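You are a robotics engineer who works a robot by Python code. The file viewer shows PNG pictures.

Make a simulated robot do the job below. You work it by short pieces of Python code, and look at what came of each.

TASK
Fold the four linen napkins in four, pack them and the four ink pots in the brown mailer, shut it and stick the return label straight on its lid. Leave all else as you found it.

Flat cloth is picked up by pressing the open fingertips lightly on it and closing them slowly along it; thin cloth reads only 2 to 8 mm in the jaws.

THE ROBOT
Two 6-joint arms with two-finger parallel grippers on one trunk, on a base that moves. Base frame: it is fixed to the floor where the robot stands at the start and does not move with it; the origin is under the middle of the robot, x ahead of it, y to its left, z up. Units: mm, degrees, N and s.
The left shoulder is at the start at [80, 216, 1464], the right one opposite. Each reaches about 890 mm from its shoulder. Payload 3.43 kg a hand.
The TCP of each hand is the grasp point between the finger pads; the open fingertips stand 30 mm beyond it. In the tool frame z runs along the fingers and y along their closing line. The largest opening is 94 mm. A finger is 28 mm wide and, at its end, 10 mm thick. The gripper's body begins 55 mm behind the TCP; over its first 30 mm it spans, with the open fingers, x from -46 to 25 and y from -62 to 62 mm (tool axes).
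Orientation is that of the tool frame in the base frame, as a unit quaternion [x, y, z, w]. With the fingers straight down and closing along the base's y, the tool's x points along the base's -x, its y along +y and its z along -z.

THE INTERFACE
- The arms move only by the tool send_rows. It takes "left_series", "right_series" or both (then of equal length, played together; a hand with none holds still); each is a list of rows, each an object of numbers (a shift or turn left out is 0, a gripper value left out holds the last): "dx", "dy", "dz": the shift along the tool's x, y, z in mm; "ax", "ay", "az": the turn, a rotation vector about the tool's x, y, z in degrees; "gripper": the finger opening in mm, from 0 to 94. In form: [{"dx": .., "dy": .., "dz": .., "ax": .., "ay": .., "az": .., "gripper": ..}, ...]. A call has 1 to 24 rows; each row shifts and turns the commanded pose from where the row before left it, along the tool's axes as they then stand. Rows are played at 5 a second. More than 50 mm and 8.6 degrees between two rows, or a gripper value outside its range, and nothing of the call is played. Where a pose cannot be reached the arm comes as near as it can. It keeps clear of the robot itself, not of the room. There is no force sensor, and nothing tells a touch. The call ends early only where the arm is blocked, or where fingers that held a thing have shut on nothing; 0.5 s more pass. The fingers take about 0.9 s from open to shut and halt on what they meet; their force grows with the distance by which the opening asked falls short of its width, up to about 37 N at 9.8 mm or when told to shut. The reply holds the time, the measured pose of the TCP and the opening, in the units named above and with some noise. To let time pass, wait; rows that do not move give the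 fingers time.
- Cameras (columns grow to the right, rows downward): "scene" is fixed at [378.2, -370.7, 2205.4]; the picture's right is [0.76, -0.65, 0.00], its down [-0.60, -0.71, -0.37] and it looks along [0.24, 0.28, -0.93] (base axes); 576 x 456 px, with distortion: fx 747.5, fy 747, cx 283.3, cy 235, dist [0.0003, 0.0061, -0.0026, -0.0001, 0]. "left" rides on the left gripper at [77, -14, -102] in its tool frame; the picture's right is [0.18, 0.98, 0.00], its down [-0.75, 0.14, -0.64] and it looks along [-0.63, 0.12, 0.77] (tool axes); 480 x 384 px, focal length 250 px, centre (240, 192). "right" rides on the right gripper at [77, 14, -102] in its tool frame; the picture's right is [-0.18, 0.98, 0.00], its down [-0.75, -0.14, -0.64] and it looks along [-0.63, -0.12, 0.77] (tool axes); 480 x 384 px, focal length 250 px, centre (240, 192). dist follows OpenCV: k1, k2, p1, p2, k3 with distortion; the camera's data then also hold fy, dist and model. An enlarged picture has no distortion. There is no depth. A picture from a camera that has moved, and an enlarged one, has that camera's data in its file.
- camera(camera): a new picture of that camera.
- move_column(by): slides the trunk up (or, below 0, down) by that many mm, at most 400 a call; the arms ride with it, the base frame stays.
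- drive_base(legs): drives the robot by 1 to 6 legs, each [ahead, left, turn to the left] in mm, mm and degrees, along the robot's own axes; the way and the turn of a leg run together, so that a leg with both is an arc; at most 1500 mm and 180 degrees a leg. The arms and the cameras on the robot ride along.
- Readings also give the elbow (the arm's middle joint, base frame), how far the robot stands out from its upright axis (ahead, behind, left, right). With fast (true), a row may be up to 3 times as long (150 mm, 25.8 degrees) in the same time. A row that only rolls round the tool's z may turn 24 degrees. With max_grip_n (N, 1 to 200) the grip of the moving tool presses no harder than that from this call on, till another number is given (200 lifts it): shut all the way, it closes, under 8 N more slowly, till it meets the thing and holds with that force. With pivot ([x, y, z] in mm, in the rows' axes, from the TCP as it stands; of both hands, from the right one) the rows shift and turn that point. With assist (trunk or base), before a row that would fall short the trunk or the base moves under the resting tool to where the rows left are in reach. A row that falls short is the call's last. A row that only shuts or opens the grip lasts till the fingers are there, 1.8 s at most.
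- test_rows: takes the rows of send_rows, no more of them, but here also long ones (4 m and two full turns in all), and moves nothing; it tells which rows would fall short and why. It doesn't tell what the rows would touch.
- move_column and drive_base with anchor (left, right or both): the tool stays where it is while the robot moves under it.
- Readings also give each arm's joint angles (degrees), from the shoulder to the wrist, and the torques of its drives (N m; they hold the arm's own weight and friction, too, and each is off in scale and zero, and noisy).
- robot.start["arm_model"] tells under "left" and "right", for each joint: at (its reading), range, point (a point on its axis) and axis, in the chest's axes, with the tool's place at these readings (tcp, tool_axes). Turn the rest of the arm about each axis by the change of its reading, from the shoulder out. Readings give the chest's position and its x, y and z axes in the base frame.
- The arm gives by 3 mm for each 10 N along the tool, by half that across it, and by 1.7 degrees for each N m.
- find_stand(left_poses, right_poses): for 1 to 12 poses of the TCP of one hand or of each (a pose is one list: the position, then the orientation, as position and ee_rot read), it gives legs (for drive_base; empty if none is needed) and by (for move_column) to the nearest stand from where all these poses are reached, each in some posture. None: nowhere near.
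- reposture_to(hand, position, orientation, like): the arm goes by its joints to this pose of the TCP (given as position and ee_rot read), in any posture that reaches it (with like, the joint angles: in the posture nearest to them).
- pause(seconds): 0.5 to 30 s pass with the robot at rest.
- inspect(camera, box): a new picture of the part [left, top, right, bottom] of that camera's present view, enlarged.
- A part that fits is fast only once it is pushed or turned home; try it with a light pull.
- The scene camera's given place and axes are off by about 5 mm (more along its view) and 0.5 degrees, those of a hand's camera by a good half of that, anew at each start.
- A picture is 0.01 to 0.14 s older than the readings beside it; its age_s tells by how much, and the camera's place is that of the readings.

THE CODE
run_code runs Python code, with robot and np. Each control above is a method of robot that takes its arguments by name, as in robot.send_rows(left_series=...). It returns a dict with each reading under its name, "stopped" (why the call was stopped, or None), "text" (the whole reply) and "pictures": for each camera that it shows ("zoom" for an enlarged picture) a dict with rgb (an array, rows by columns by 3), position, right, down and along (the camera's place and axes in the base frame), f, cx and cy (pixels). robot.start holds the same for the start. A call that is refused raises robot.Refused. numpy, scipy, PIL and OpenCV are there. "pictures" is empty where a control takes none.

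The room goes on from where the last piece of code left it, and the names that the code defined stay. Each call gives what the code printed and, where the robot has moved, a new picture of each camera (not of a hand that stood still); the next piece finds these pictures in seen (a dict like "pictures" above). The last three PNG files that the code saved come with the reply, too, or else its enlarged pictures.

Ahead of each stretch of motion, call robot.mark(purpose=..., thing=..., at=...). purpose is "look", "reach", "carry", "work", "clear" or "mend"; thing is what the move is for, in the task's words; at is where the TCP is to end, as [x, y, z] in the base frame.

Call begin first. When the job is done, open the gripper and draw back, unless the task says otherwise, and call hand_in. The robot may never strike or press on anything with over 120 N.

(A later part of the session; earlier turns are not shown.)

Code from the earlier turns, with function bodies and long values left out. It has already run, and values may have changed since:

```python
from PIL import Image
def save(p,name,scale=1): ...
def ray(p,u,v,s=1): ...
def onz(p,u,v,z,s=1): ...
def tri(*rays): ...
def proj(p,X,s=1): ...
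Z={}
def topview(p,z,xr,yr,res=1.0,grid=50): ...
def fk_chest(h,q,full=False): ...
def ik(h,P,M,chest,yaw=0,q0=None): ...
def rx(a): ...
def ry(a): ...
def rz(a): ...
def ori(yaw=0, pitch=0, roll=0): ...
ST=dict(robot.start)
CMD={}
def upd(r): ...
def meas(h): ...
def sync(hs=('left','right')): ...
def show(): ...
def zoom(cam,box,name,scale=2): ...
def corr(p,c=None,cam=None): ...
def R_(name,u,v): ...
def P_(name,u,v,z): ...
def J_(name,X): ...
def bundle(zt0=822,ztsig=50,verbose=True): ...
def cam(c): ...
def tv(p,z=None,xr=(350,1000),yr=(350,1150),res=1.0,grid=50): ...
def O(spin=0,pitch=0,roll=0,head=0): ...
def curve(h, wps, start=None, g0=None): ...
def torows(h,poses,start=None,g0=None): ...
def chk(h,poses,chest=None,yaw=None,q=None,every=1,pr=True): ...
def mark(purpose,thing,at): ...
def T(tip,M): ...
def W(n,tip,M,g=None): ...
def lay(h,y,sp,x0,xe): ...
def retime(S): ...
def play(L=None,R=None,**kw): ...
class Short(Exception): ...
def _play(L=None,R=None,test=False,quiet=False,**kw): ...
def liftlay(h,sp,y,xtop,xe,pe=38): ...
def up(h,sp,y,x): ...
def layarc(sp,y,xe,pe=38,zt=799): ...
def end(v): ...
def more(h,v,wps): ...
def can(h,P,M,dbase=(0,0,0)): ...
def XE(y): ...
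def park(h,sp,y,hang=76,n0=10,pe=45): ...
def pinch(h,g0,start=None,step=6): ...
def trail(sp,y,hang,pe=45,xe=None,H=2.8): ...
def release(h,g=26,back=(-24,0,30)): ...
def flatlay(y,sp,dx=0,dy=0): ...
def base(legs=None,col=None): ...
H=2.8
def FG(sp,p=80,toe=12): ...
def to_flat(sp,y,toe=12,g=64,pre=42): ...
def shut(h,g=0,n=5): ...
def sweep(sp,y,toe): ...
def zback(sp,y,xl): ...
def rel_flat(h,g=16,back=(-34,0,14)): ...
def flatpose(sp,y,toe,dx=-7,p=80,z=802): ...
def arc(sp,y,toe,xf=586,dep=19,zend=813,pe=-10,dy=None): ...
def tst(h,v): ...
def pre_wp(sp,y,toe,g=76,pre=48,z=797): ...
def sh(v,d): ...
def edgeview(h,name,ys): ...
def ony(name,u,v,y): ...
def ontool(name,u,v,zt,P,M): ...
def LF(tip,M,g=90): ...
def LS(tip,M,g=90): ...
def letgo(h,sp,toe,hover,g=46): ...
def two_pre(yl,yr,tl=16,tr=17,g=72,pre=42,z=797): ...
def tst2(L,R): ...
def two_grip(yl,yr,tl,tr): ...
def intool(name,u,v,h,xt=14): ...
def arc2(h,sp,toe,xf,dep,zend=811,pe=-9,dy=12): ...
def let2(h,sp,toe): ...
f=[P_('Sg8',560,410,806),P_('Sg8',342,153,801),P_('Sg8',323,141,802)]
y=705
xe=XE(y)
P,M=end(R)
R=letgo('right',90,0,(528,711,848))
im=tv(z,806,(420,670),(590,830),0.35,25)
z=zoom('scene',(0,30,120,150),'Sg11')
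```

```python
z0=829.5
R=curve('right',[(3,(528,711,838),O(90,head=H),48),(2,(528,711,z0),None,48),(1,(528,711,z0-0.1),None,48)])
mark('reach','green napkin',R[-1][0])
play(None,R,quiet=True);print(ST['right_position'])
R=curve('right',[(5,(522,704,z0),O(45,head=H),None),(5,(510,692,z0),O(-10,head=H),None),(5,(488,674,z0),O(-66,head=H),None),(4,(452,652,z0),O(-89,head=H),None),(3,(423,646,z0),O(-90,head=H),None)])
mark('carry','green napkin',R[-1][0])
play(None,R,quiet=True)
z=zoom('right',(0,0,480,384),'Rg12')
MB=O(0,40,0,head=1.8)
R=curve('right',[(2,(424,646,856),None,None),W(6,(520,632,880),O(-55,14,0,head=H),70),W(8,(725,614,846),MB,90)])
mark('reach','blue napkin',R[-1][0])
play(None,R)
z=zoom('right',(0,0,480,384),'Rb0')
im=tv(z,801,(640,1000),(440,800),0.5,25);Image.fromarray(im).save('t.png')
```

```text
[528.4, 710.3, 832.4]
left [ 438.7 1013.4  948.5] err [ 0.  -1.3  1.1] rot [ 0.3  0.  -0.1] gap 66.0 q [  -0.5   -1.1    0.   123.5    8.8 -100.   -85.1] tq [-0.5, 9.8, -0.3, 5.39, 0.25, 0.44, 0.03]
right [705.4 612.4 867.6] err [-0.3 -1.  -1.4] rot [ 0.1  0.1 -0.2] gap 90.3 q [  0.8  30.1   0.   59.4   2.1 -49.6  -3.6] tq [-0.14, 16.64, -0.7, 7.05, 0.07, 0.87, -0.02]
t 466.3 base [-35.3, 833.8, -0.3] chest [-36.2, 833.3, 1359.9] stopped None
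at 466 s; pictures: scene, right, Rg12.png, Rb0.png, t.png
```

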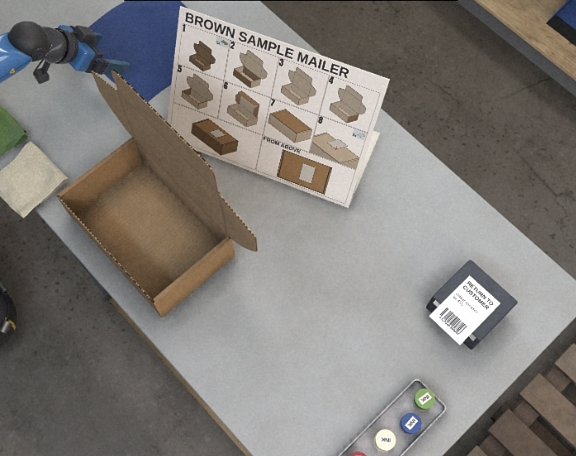

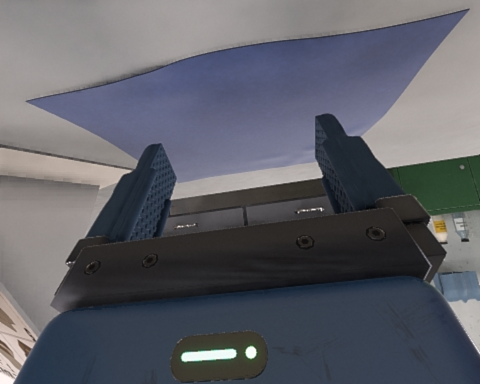

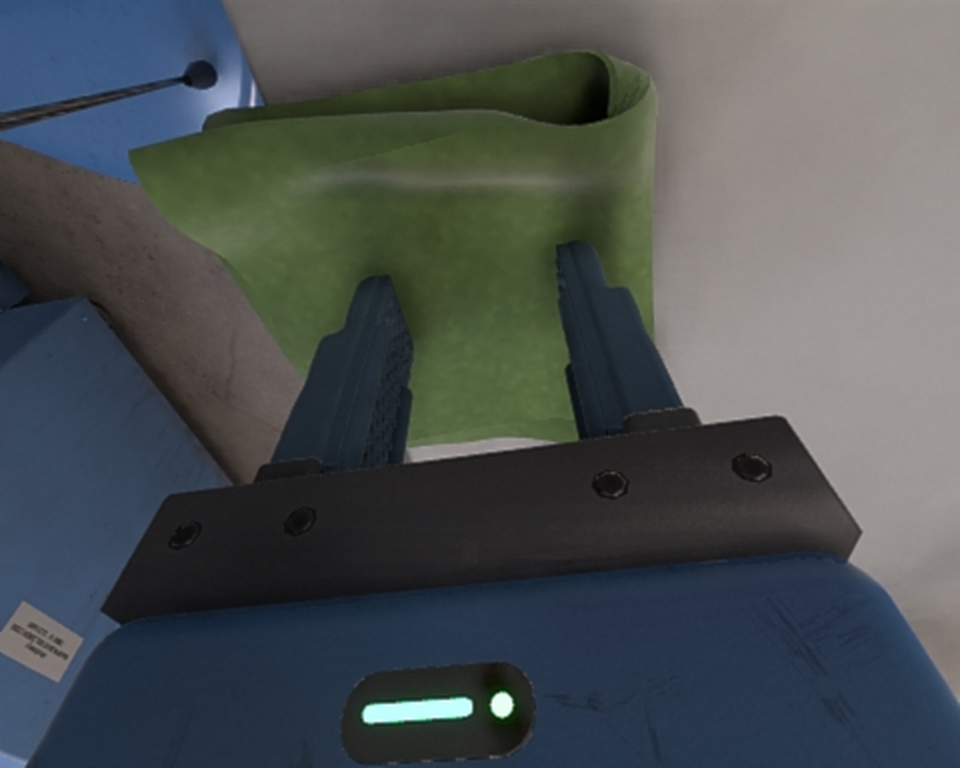

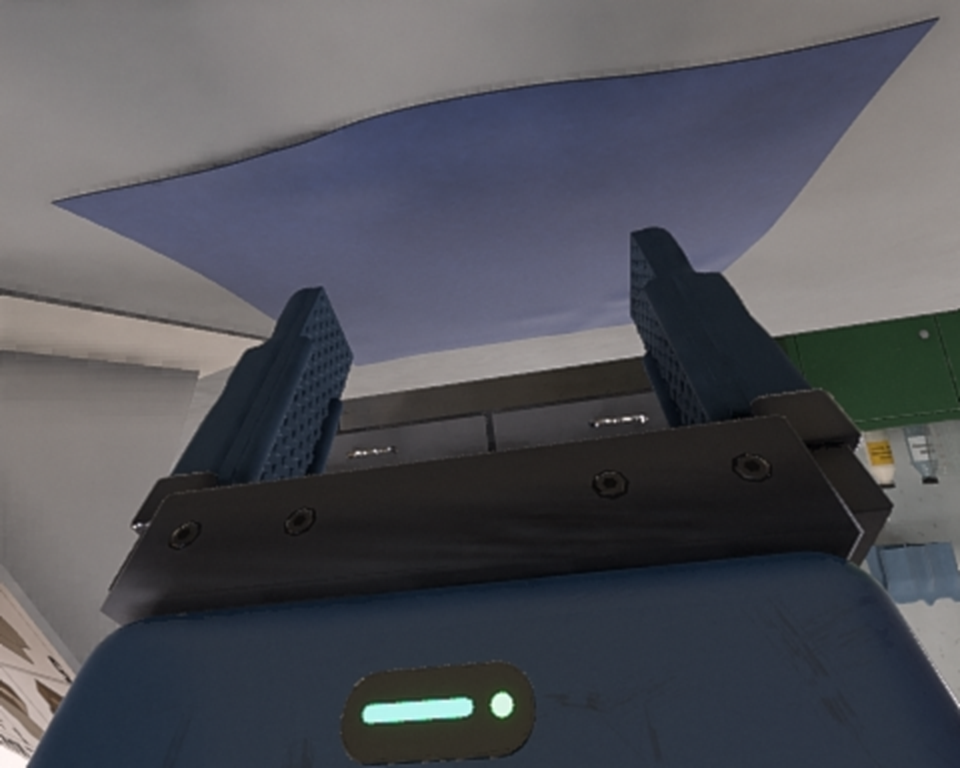

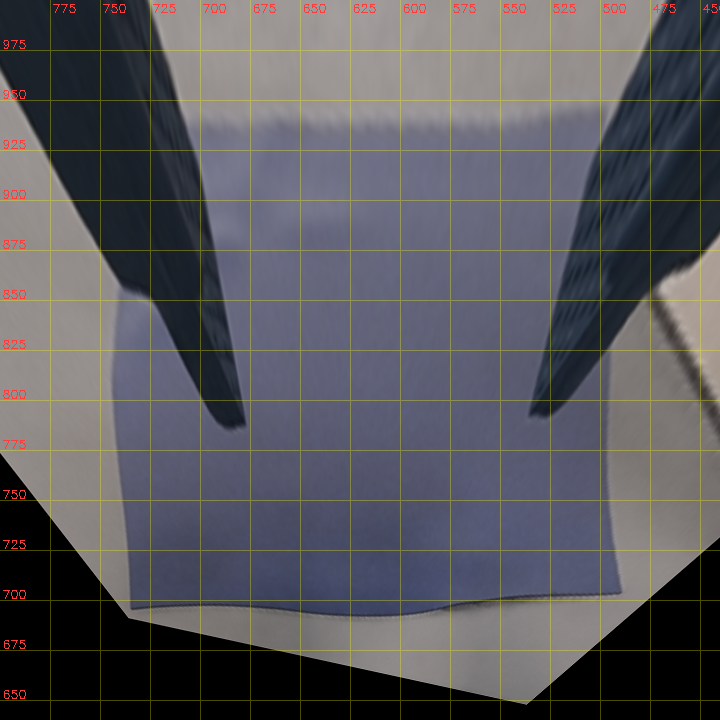

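```python
MB=O(0,40,0,head=1.4);zt=807
R=curve('right',[W(3,(748,613.5,817),MB,90),W(2,(751,613.5,zt),MB,90),W(1,(751,613.5,zt-0.1),MB,90)])
mark('reach','blue napkin',R[-1][0])
play(None,R)
e=ST['right_position'][2]-CMD['right'][0][2];print(e)
if 1.2<e<5:
    R=curve('right',[W(4,(712,645,zt),O(0,40,0,head=-8)),W(5,(640,730,zt),O(0,40,0,head=-22)),W(5,(570,815,zt),O(0,40,0,head=-20)),W(4,(505,848,zt),O(0,40,0,head=-6)),W(4,(445,852,zt),O(0,40,0,head=2)),W(4,(397.5,850,zt),O(0,40,0,head=2.8))])
    mark('carry','blue napkin',R[-1][0])
    chk('right',R)
    play(None,R)
    z=zoom('right',(0,0,480,384),'Rb2');z=zoom('left',(0,0,480,384),'Lb2');z=zoom('scene',(0,0,200,160),'Sb2')
```

```text
left [ 437.6 1013.6  948.9] err [-1.1 -1.1  1.5] rot [ 0.2 -0.  -0.1] gap 66.0 q [  -0.5   -1.1    0.   123.5    8.8 -100.   -85.2] tq [-0.48, 9.43, -0.32, 5.26, 0.23, 0.45, -0.06]
right [732.5 612.4 833.2] err [ 0.8 -0.6  3.3] rot [ 0.2 -0.4  0.1] gap 90.3 q [  0.7  39.7   0.   35.7   2.4 -35.   -3.6] tq [-0.14, 14.61, -0.73, 2.97, 0.0, -0.01, -0.13]
t 467.6 base [-35.4, 833.8, -0.3] chest [-37.8, 833.7, 1360.1] stopped None
3.318666706430804
right ik err max 0.0 at 18 min [-47.8  -8.2  39.2 -33.8 -67.1   2.1] max [ -0.6  37.5 103.1  -1.4 -36.8  59.9] end [-47.8  -8.2 103.1 -29.4 -67.1  49.5]
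left [ 438.4 1013.4  948.7] err [-0.3 -1.3  1.3] rot [ 0.2 -0.  -0.1] gap 66.0 q [  -0.5   -1.1    0.   123.5    8.8 -100.   -85.1] tq [-0.71, 9.18, -0.21, 5.71, 0.25, 0.47, -0.01]
right [379.7 850.2 832.9] err [1.5 1.1 2.9] rot [ 0.  -0.5 -0. ] gap 90.3 q [-48.2  -8.2   0.  103.5 -30.  -67.4  50. ] tq [-0.93, 1.4, -0.71, 2.8, 0.86, -0.46, -0.07]
t 473.8 base [-35.4, 833.8, -0.3] chest [-36.7, 833.3, 1360.0] stopped None
at 474 s; pictures: scene, right, Rb2.png, Lb2.png, Sb2.png
```

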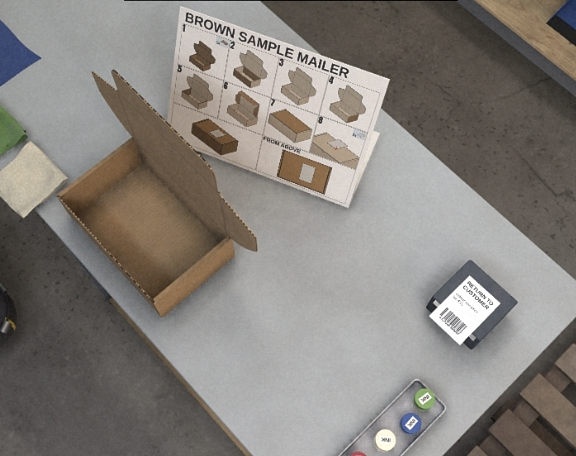

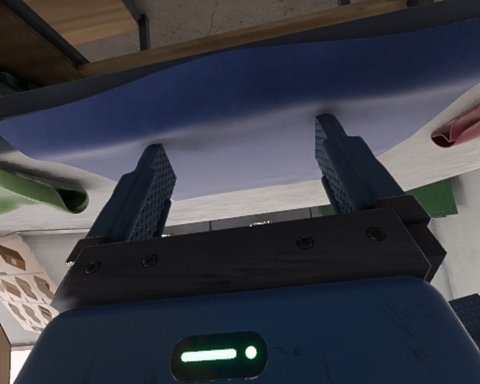

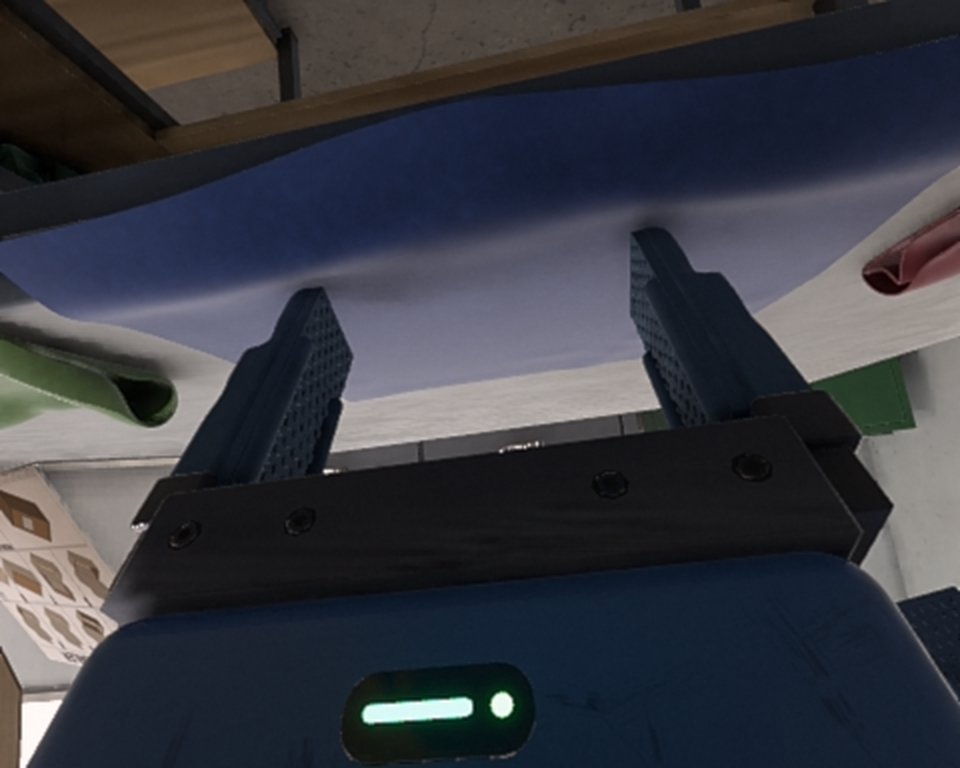

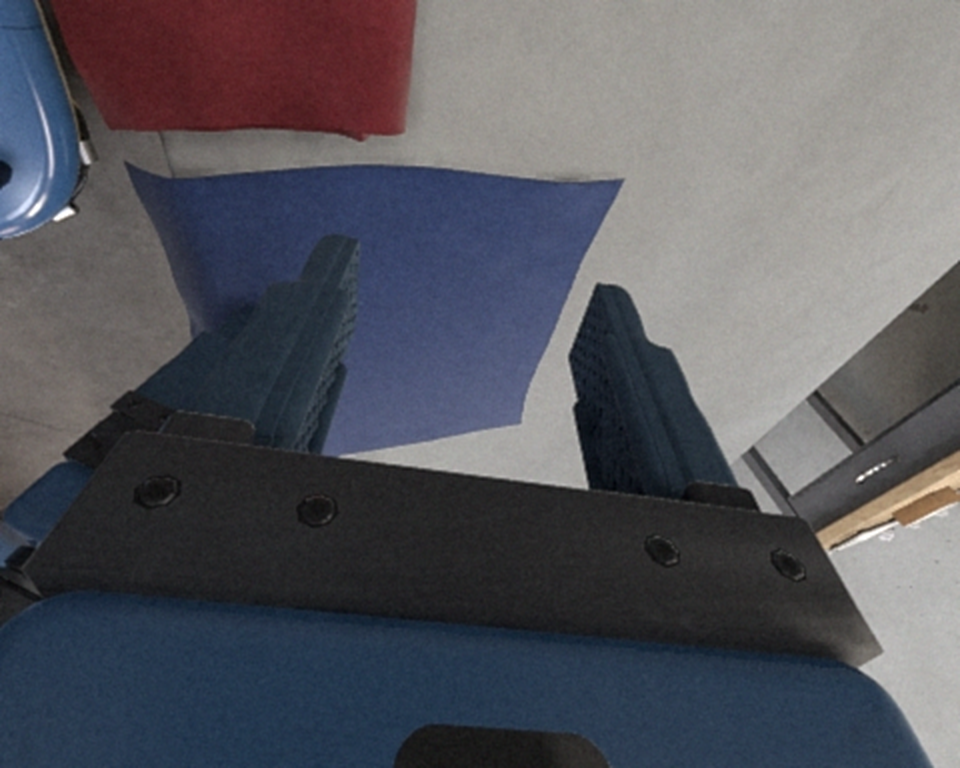

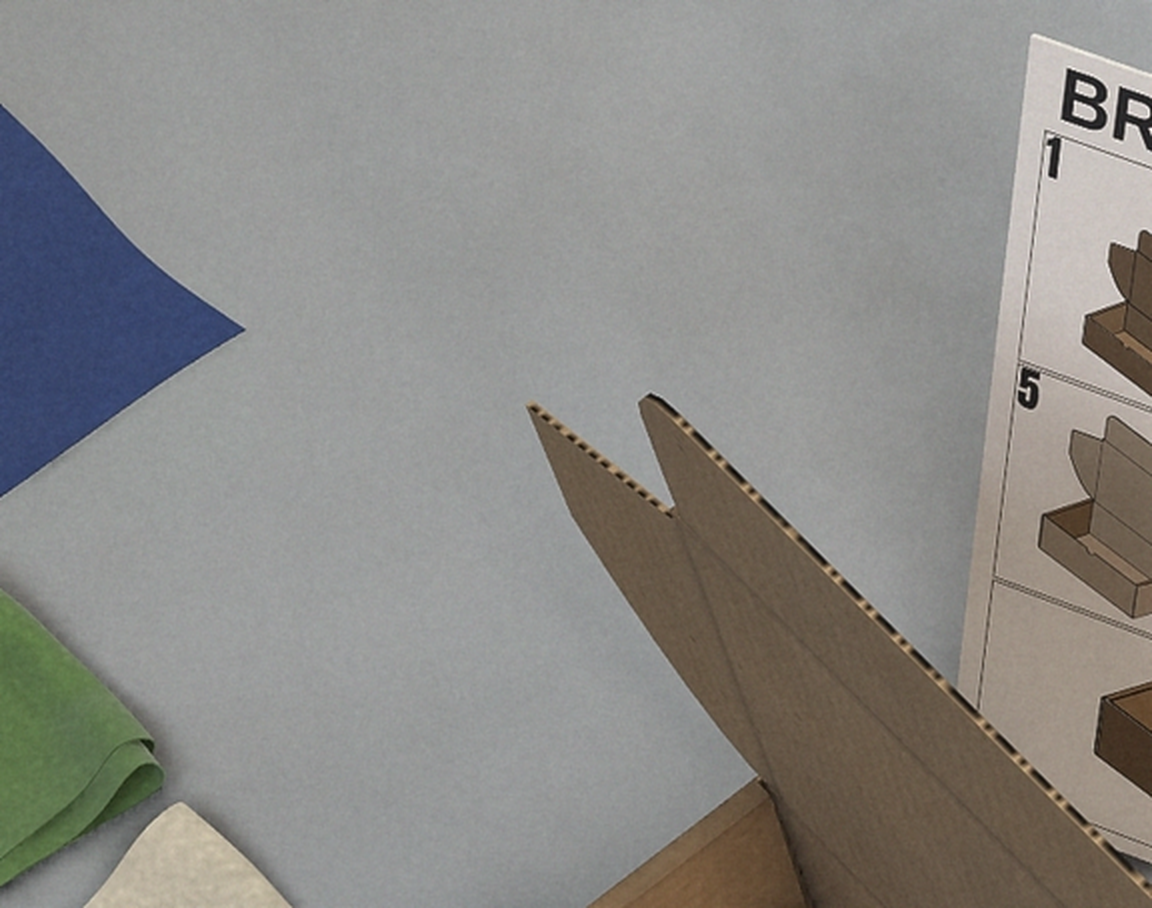

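```python
print('far',P_('Lb2',623,180,801),P_('Lb2',585,255,801),P_('Lb2',540,365,801),P_('Lb2',521,423,801),P_('Sb2',245,329,801),P_('Sb2',140,250,801),P_('Sb2',0,103,801))
print('sides',P_('Lb2',178,178,800),P_('Rb2',68,318,800))
yl,yr=927,772;tl,tr=14,13;g=72;pre=42;z=797
R=curve('right',[W(2,(XE(850)+20,847,830),O(3,40,0,head=H),86),W(5,(XE(yr)-14,yr+20,868),O(45,36,5,head=H),72),W(5,(XE(yr)-pre+2,yr,846),O(82,54,tr*.8,head=H),g),W(4,(XE(yr)-pre,yr,z),FG(90,77,tr),g)])
L=curve('left',[(3,None,None,None),W(5,(XE(yl)-8,yl+45,880),O(-90,36,-10,head=H),70),W(4,(XE(yl)-pre+2,yl+4,846),O(-90,54,-tl*.8,head=H),g),W(4,(XE(yl)-pre,yl,z),FG(-90,77,tl),g)])
L2=more('left',L,[W(2,(XE(yl)-6,yl,801),FG(-90,80,tl))]+arc(-90,yl,tl,xf=589,pe=-9));R2=more('right',R,[W(2,(XE(yr)-6,yr,801),FG(90,80,tr))]+arc(90,yr,tr,xf=599,pe=-9))
chk('left',L2);chk('right',R2);t=tst2(L2,R2);print(t)
if 'every row' in t:
    mark('reach','blue napkin',R[-1][0])
    play(L,R)
    edgeview('right','Rb3',(726,750,772,810,850))
    edgeview('left','Lb3',(973,950,927,890,850))
```

```text
far [589.5 986.4 801. ] [587.3 935.  801. ] [593.2 828.2 801. ] [603.2 745.8 801. ] [607.6 734.5 801. ] [596.2 792.8 801. ] [591.7 889.5 801. ]
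sides [367.3 976.2 800. ] [387.3 727.4 800. ]
left ik err max 0.0 at 8 min [ -53.   -37.3   52.2 -119.4 -103.9  -85.7] max [ -0.1  35.6 132.3  15.2 -22.3  41.6] end [ -5.2  35.6  52.2  15.2 -94.5 -80.3]
right ik err max 0.0 at 0 min [ -52.4  -33.7   38.8 -121.7 -102.3  -81.7] max [-11.5  43.1 125.3  14.2 -20.1  47.3] end [-11.5  43.1  38.8  14.2 -88.9 -81.7]
every row is in reach
left [296.3 930.8 804.9] err [-0.4 -2.1  1.4] rot [ 0.4 -0.1 -0.1] gap 71.9 q [ -54.2  -32.8    0.    94.2 -102.5  -42.7   31.7] tq [-0.82, -1.62, -0.55, 5.33, -0.61, -0.53, 0.0]
right [305.3 763.9 802.5] err [ 0.4  0.  -1.1] rot [-0.1  0.1  0. ] gap 72.1 q [ -52.8  -30.1    0.    92.5 -106.1  -37.2   32.3] tq [0.35, -2.1, -0.65, 5.95, -0.58, -0.36, -0.13]
t 477.9 base [-35.3, 833.8, -0.3] chest [-35.5, 833.3, 1360.0] stopped None
at 478 s; pictures: scene, right, left, Rb3.png, Lb3.png
```

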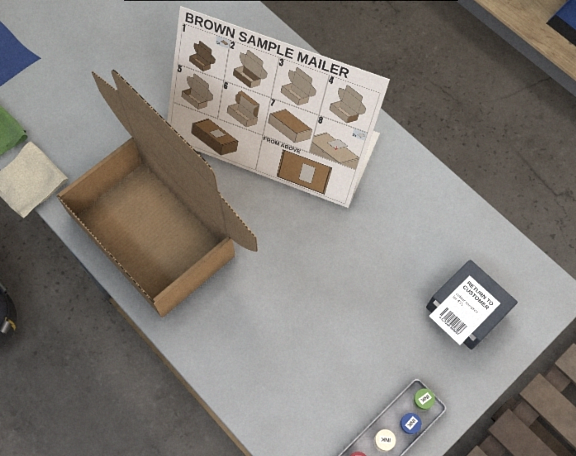

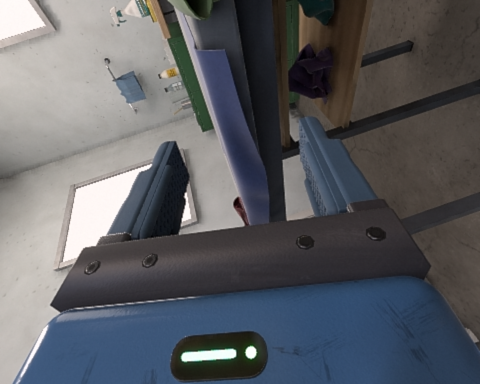

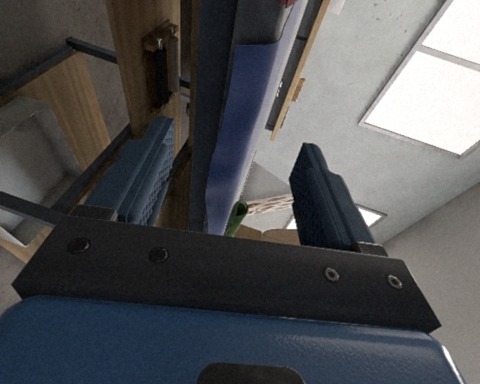

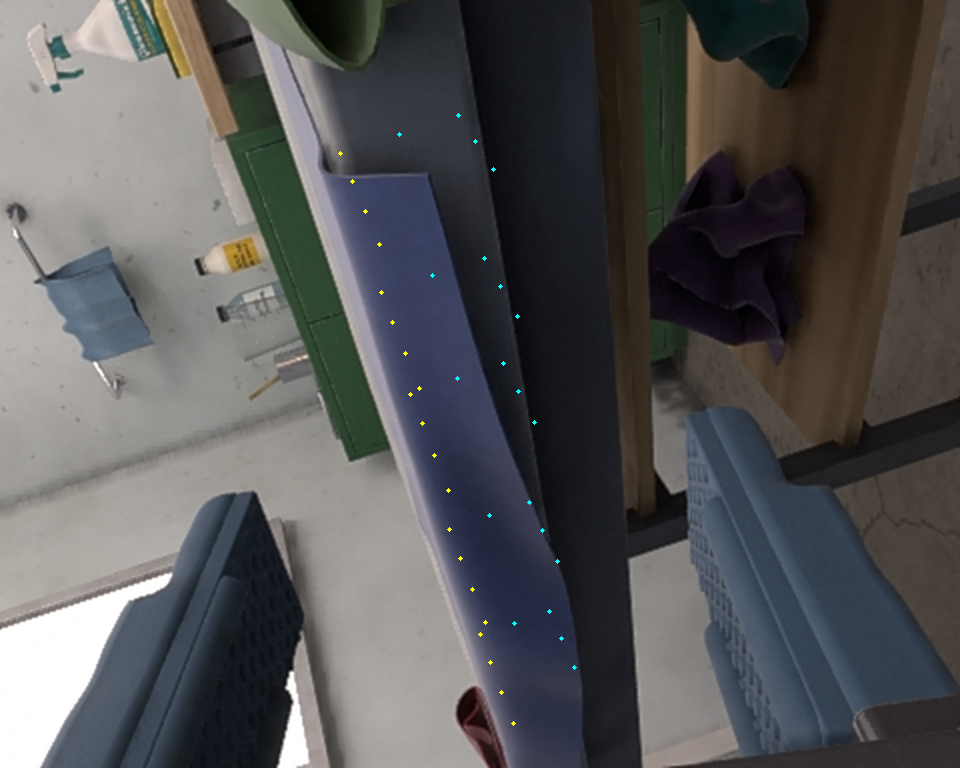

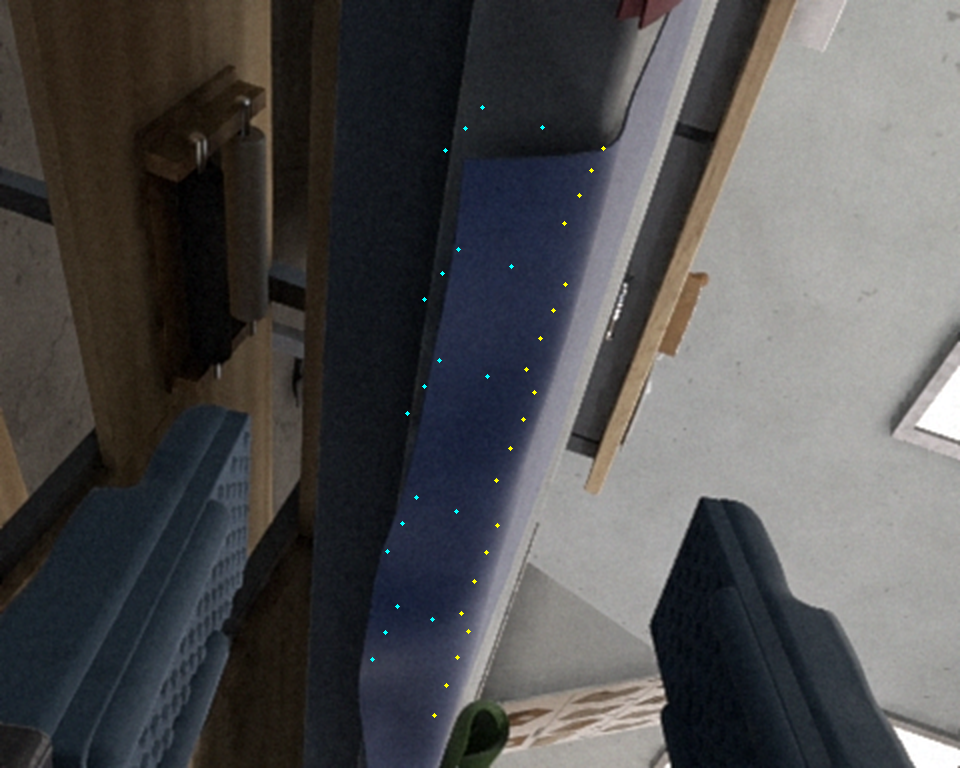

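```python
def grip_in(h,sp,y,toe,dx=-6,back=6,g0=68):
    v=curve(h,[W(4,(XE(y)+dx,y,801),FG(sp,80,toe),g0)]);P,M=end(v)
    for g,b in zip([54,42,32,22,12,0,0,0,0],[0,0,0,.15,.45,.8,1,1,1]):
        v.append((P+[-b*back,0,0.3*(len(v)%2)],M,float(g)))
    return v
L=grip_in('left',-90,yl+1,tl,-6,6);R=grip_in('right',90,yr,tr,-5,4)
mark('reach','blue napkin',R[-1][0])
play(L,R)
z=zoom('right',(160,40,320,168),'Rb4');z=zoom('left',(160,40,320,168),'Lb4')
```

```text
left [326.2 932.6 807.1] err [-0.1 -1.2  1. ] rot [ 0.3 -0.2 -0.3] gap 1.9 q [ -41.9  -29.8    0.    91.2 -116.9  -34.1   40.1] tq [-0.54, -0.52, -0.44, 5.08, -0.35, -0.9, -0.05]
right [337.8 764.  805.7] err [ 0.3  0.1 -0.4] rot [-0.2 -0.   0.2] gap 1.7 q [ -42.3  -26.7    0.    89.5 -119.9  -30.1   41. ] tq [0.3, -0.8, -0.69, 5.72, -0.53, -0.71, -0.05]
t 481.5 base [-35.4, 833.8, -0.3] chest [-36.0, 833.2, 1359.9] stopped None
at 482 s; pictures: scene, right, left, Rb4.png, Lb4.png
```

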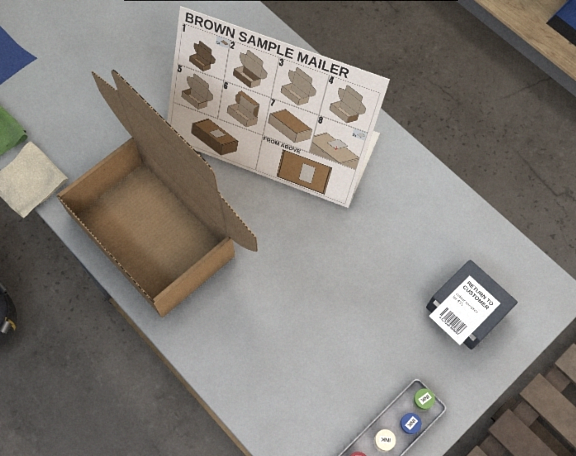

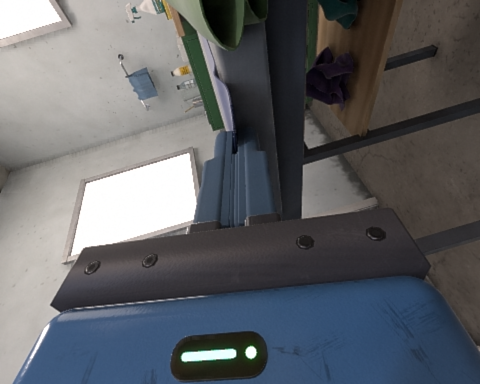

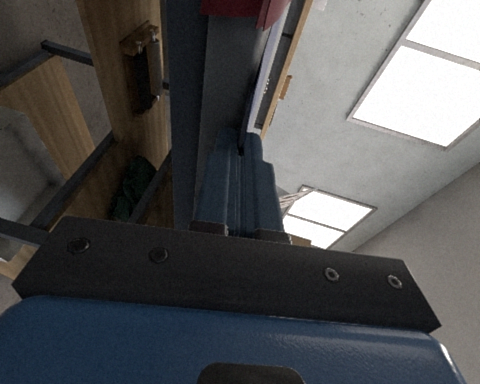

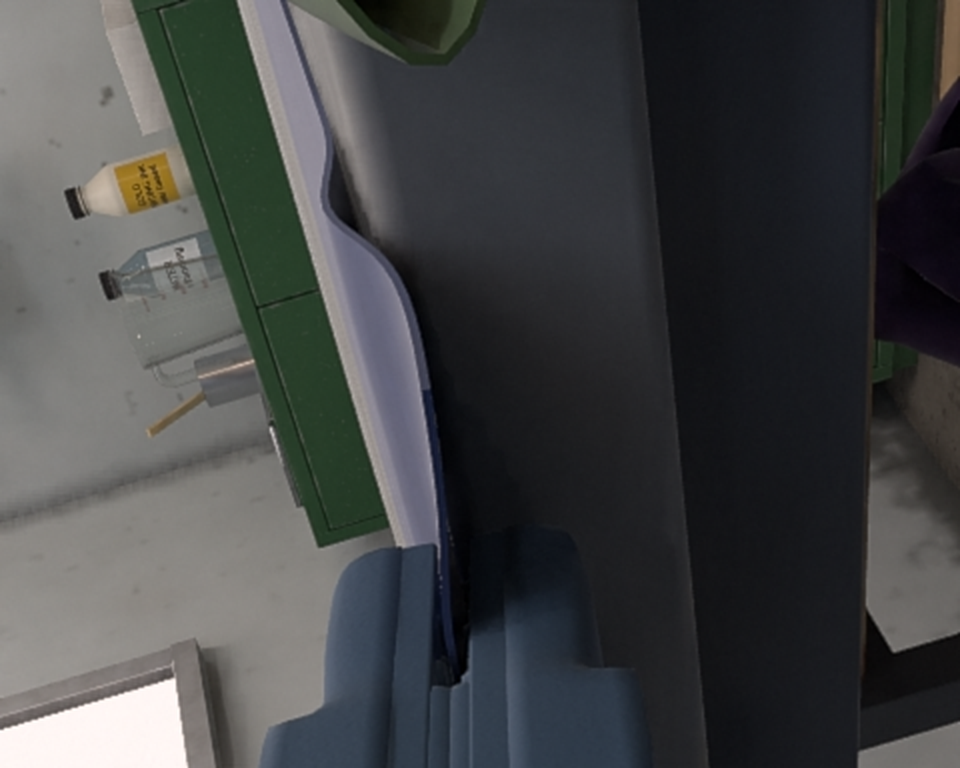

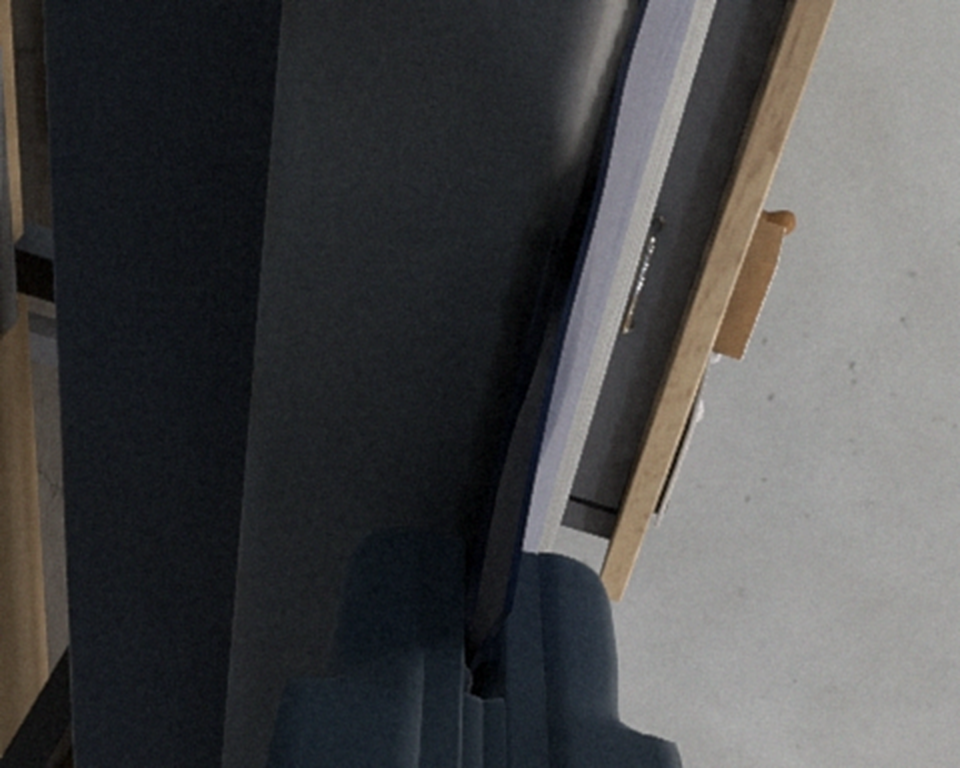

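```python
z=zoom('scene',(0,0,200,160),'Sb4')
def bluecorner(n):
    a=np.asarray(Z[n]['rgb']).astype(int)[:260,:200];m=(a[...,2]-a[...,0]>35);vs,us=np.nonzero(m);i=np.argsort(-us)[:3];return P_(n,us[i].mean()*2,vs[i].mean()*2,801)
d=bluecorner('Sb4')-bluecorner('Sb2');print(d)
dx=float(np.clip(d[0],-6,0))
L=curve('left',arc2('left',-90,tl,587+dx,16.5,zend=813,dy=10));R=curve('right',arc2('right',90,tr,596+dx,20,zend=812.5,dy=10))
mark('work','blue napkin',R[-1][0])
play(L,R)
z=zoom('left',(0,0,480,384),'Lb6');a=tv(z,803,(430,660),(840,1040),0.35,25)
z=zoom('right',(0,0,480,384),'Rb6');b=tv(z,803,(430,660),(670,870),0.35,25)
Image.fromarray(np.hstack([a,b])).save('t.png')
```

```text
[-7.2  5.6  0. ]
left [564.7 944.3 841.8] err [ 0.  -1.2  0. ] rot [ 0.1 -0.1 -0.2] gap 1.9 q [ -5.3  34.3   0.   54.6  15.4 -95.6 -79.9] tq [-0.68, 18.96, -0.37, 5.68, 0.06, -0.38, 0.11]
right [572.  775.3 840.1] err [ 1.1 -0.2 -1.3] rot [-0.1 -0.3 -0. ] gap 1.7 q [-11.4  39.9   0.   44.3  14.5 -91.2 -81. ] tq [0.52, 17.77, -0.61, 5.89, 0.0, -0.22, -0.04]
t 485.8 base [-35.3, 833.9, -0.3] chest [-35.8, 833.2, 1359.9] stopped None
at 486 s; pictures: scene, right, left, Lb6.png, Rb6.png, t.png
```

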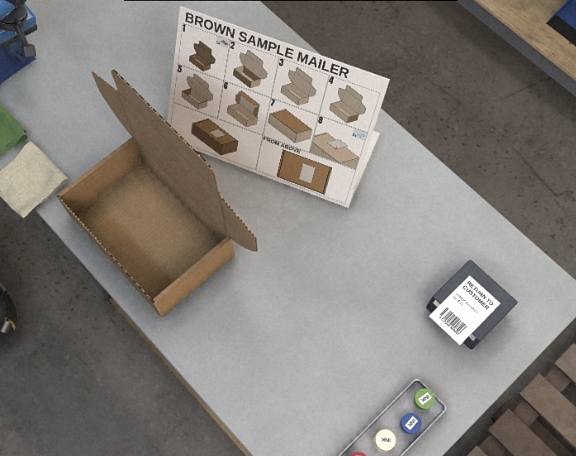

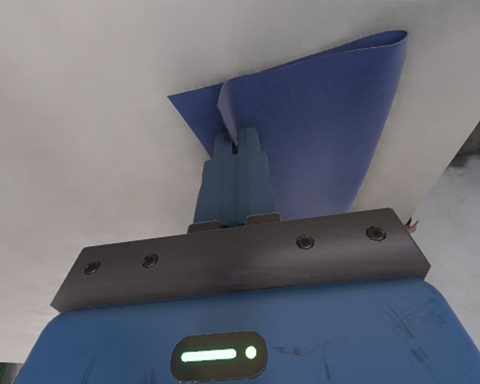

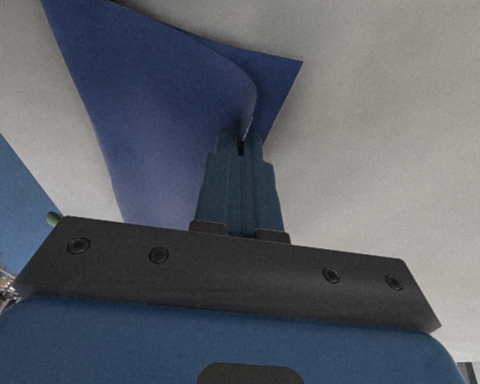

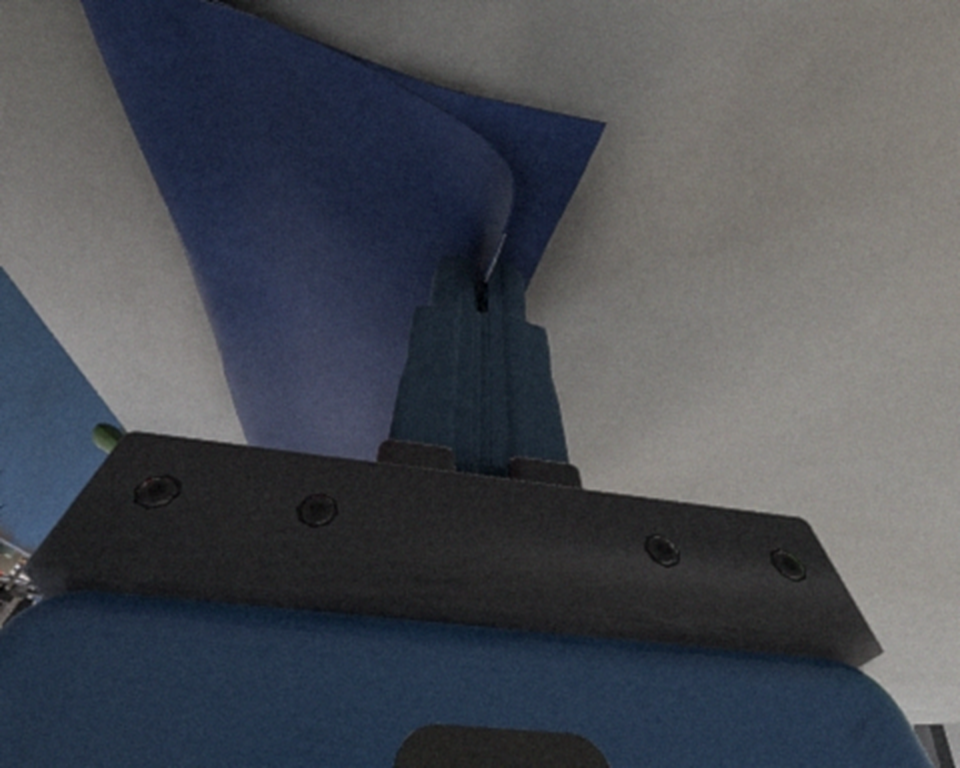

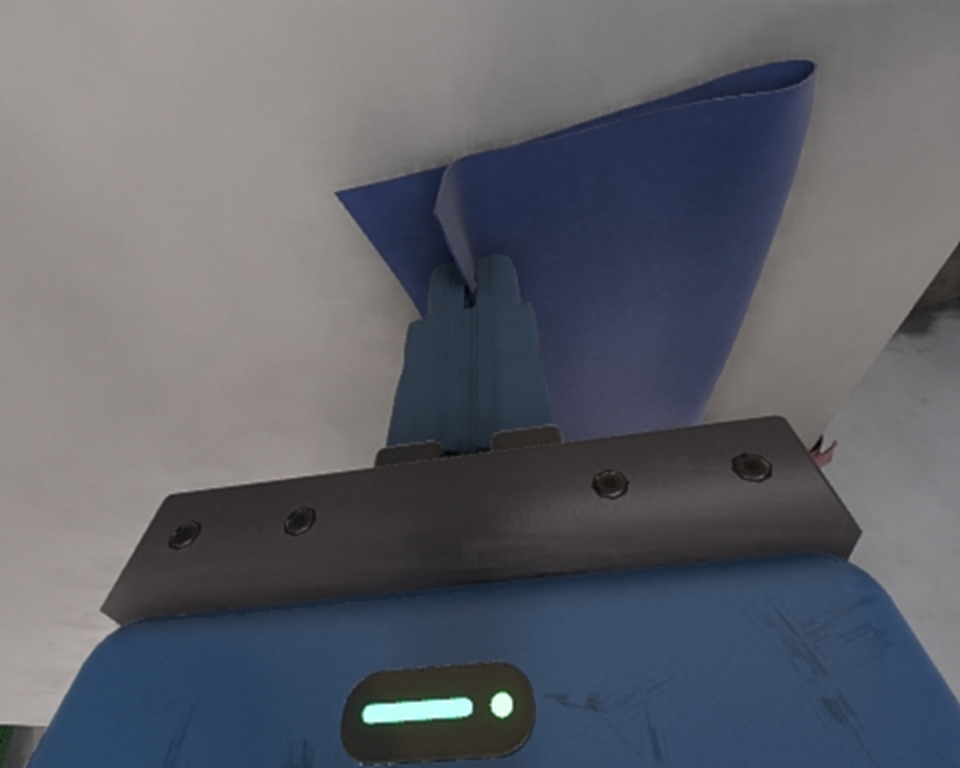

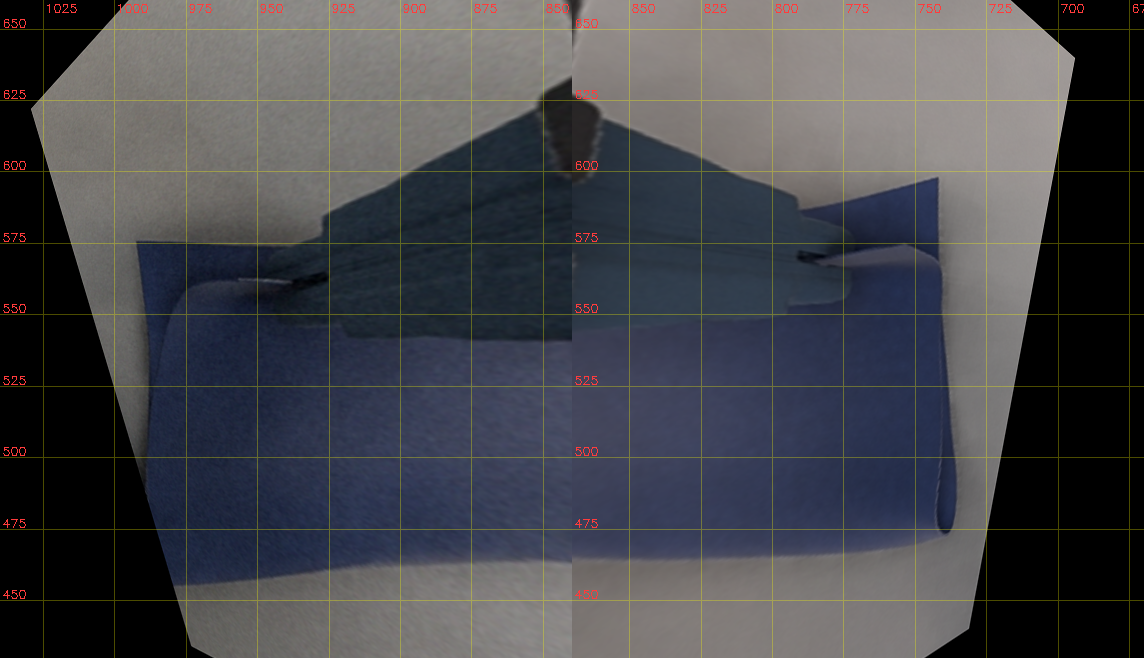

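```python
def let3(h,sp,toe,d):
    P,M=CMD[h];P=P+np.array(d);tip=P+30*M[:,2];t=toe*np.sign(sp)
    v=[(P,M,0.),(P+[0.3,0,0.2],M,14.),(P+[1,0,0.4],M,28.),(P+[3,0,0.8],M,40.),(P+[6,0,2],M,44.)]
    return more(h,v,[W(3,tip+[23,0,20],O(sp,-2,t*.8,head=H),44)])
L=let3('left',-90,tl,(-4,4,0));R=let3('right',90,tr,(-1,2,0))
L=more('left',L,[W(4,(550,990,880),O(-90,6,-8,head=H),54),W(8,(440,1040,920),O(-90,22,0,head=H),66)])
R=more('right',R,[W(4,(567,803,866),O(62,0,4,head=H),60),W(8,(524,865,846),O(0,0,0,head=4.7),90)])
mark('clear','blue napkin',R[-1][0])
play(L,R)
z=zoom('left',(0,0,480,384),'Lb7');z=zoom('right',(0,0,480,384),'Rb7');z=zoom('scene',(0,0,120,120),'Sb7')
```

```text
left [ 428.2 1038.3  948.5] err [-0.6 -1.2  0.7] rot [ 0.1 -0.2 -0. ] gap 66.1 q [  -2.4   -2.4    0.   125.5   -1.9 -101.4  -85.3] tq [-0.54, 9.29, -0.38, 5.66, 0.09, 0.45, -0.07]
right [524.3 865.5 875. ] err [ 0.3  0.5 -1. ] rot [0.1 0.3 0.2] gap 89.9 q [-27.4  31.9   0.   66.1   0.1 -98.5  22.8] tq [0.36, 16.36, -0.73, 6.29, 0.11, 0.02, -0.11]
t 490.9 base [-35.4, 833.9, -0.3] chest [-36.3, 833.5, 1359.9] stopped None
at 491 s; pictures: scene, right, left, Lb7.png, Rb7.png, Sb7.png
```

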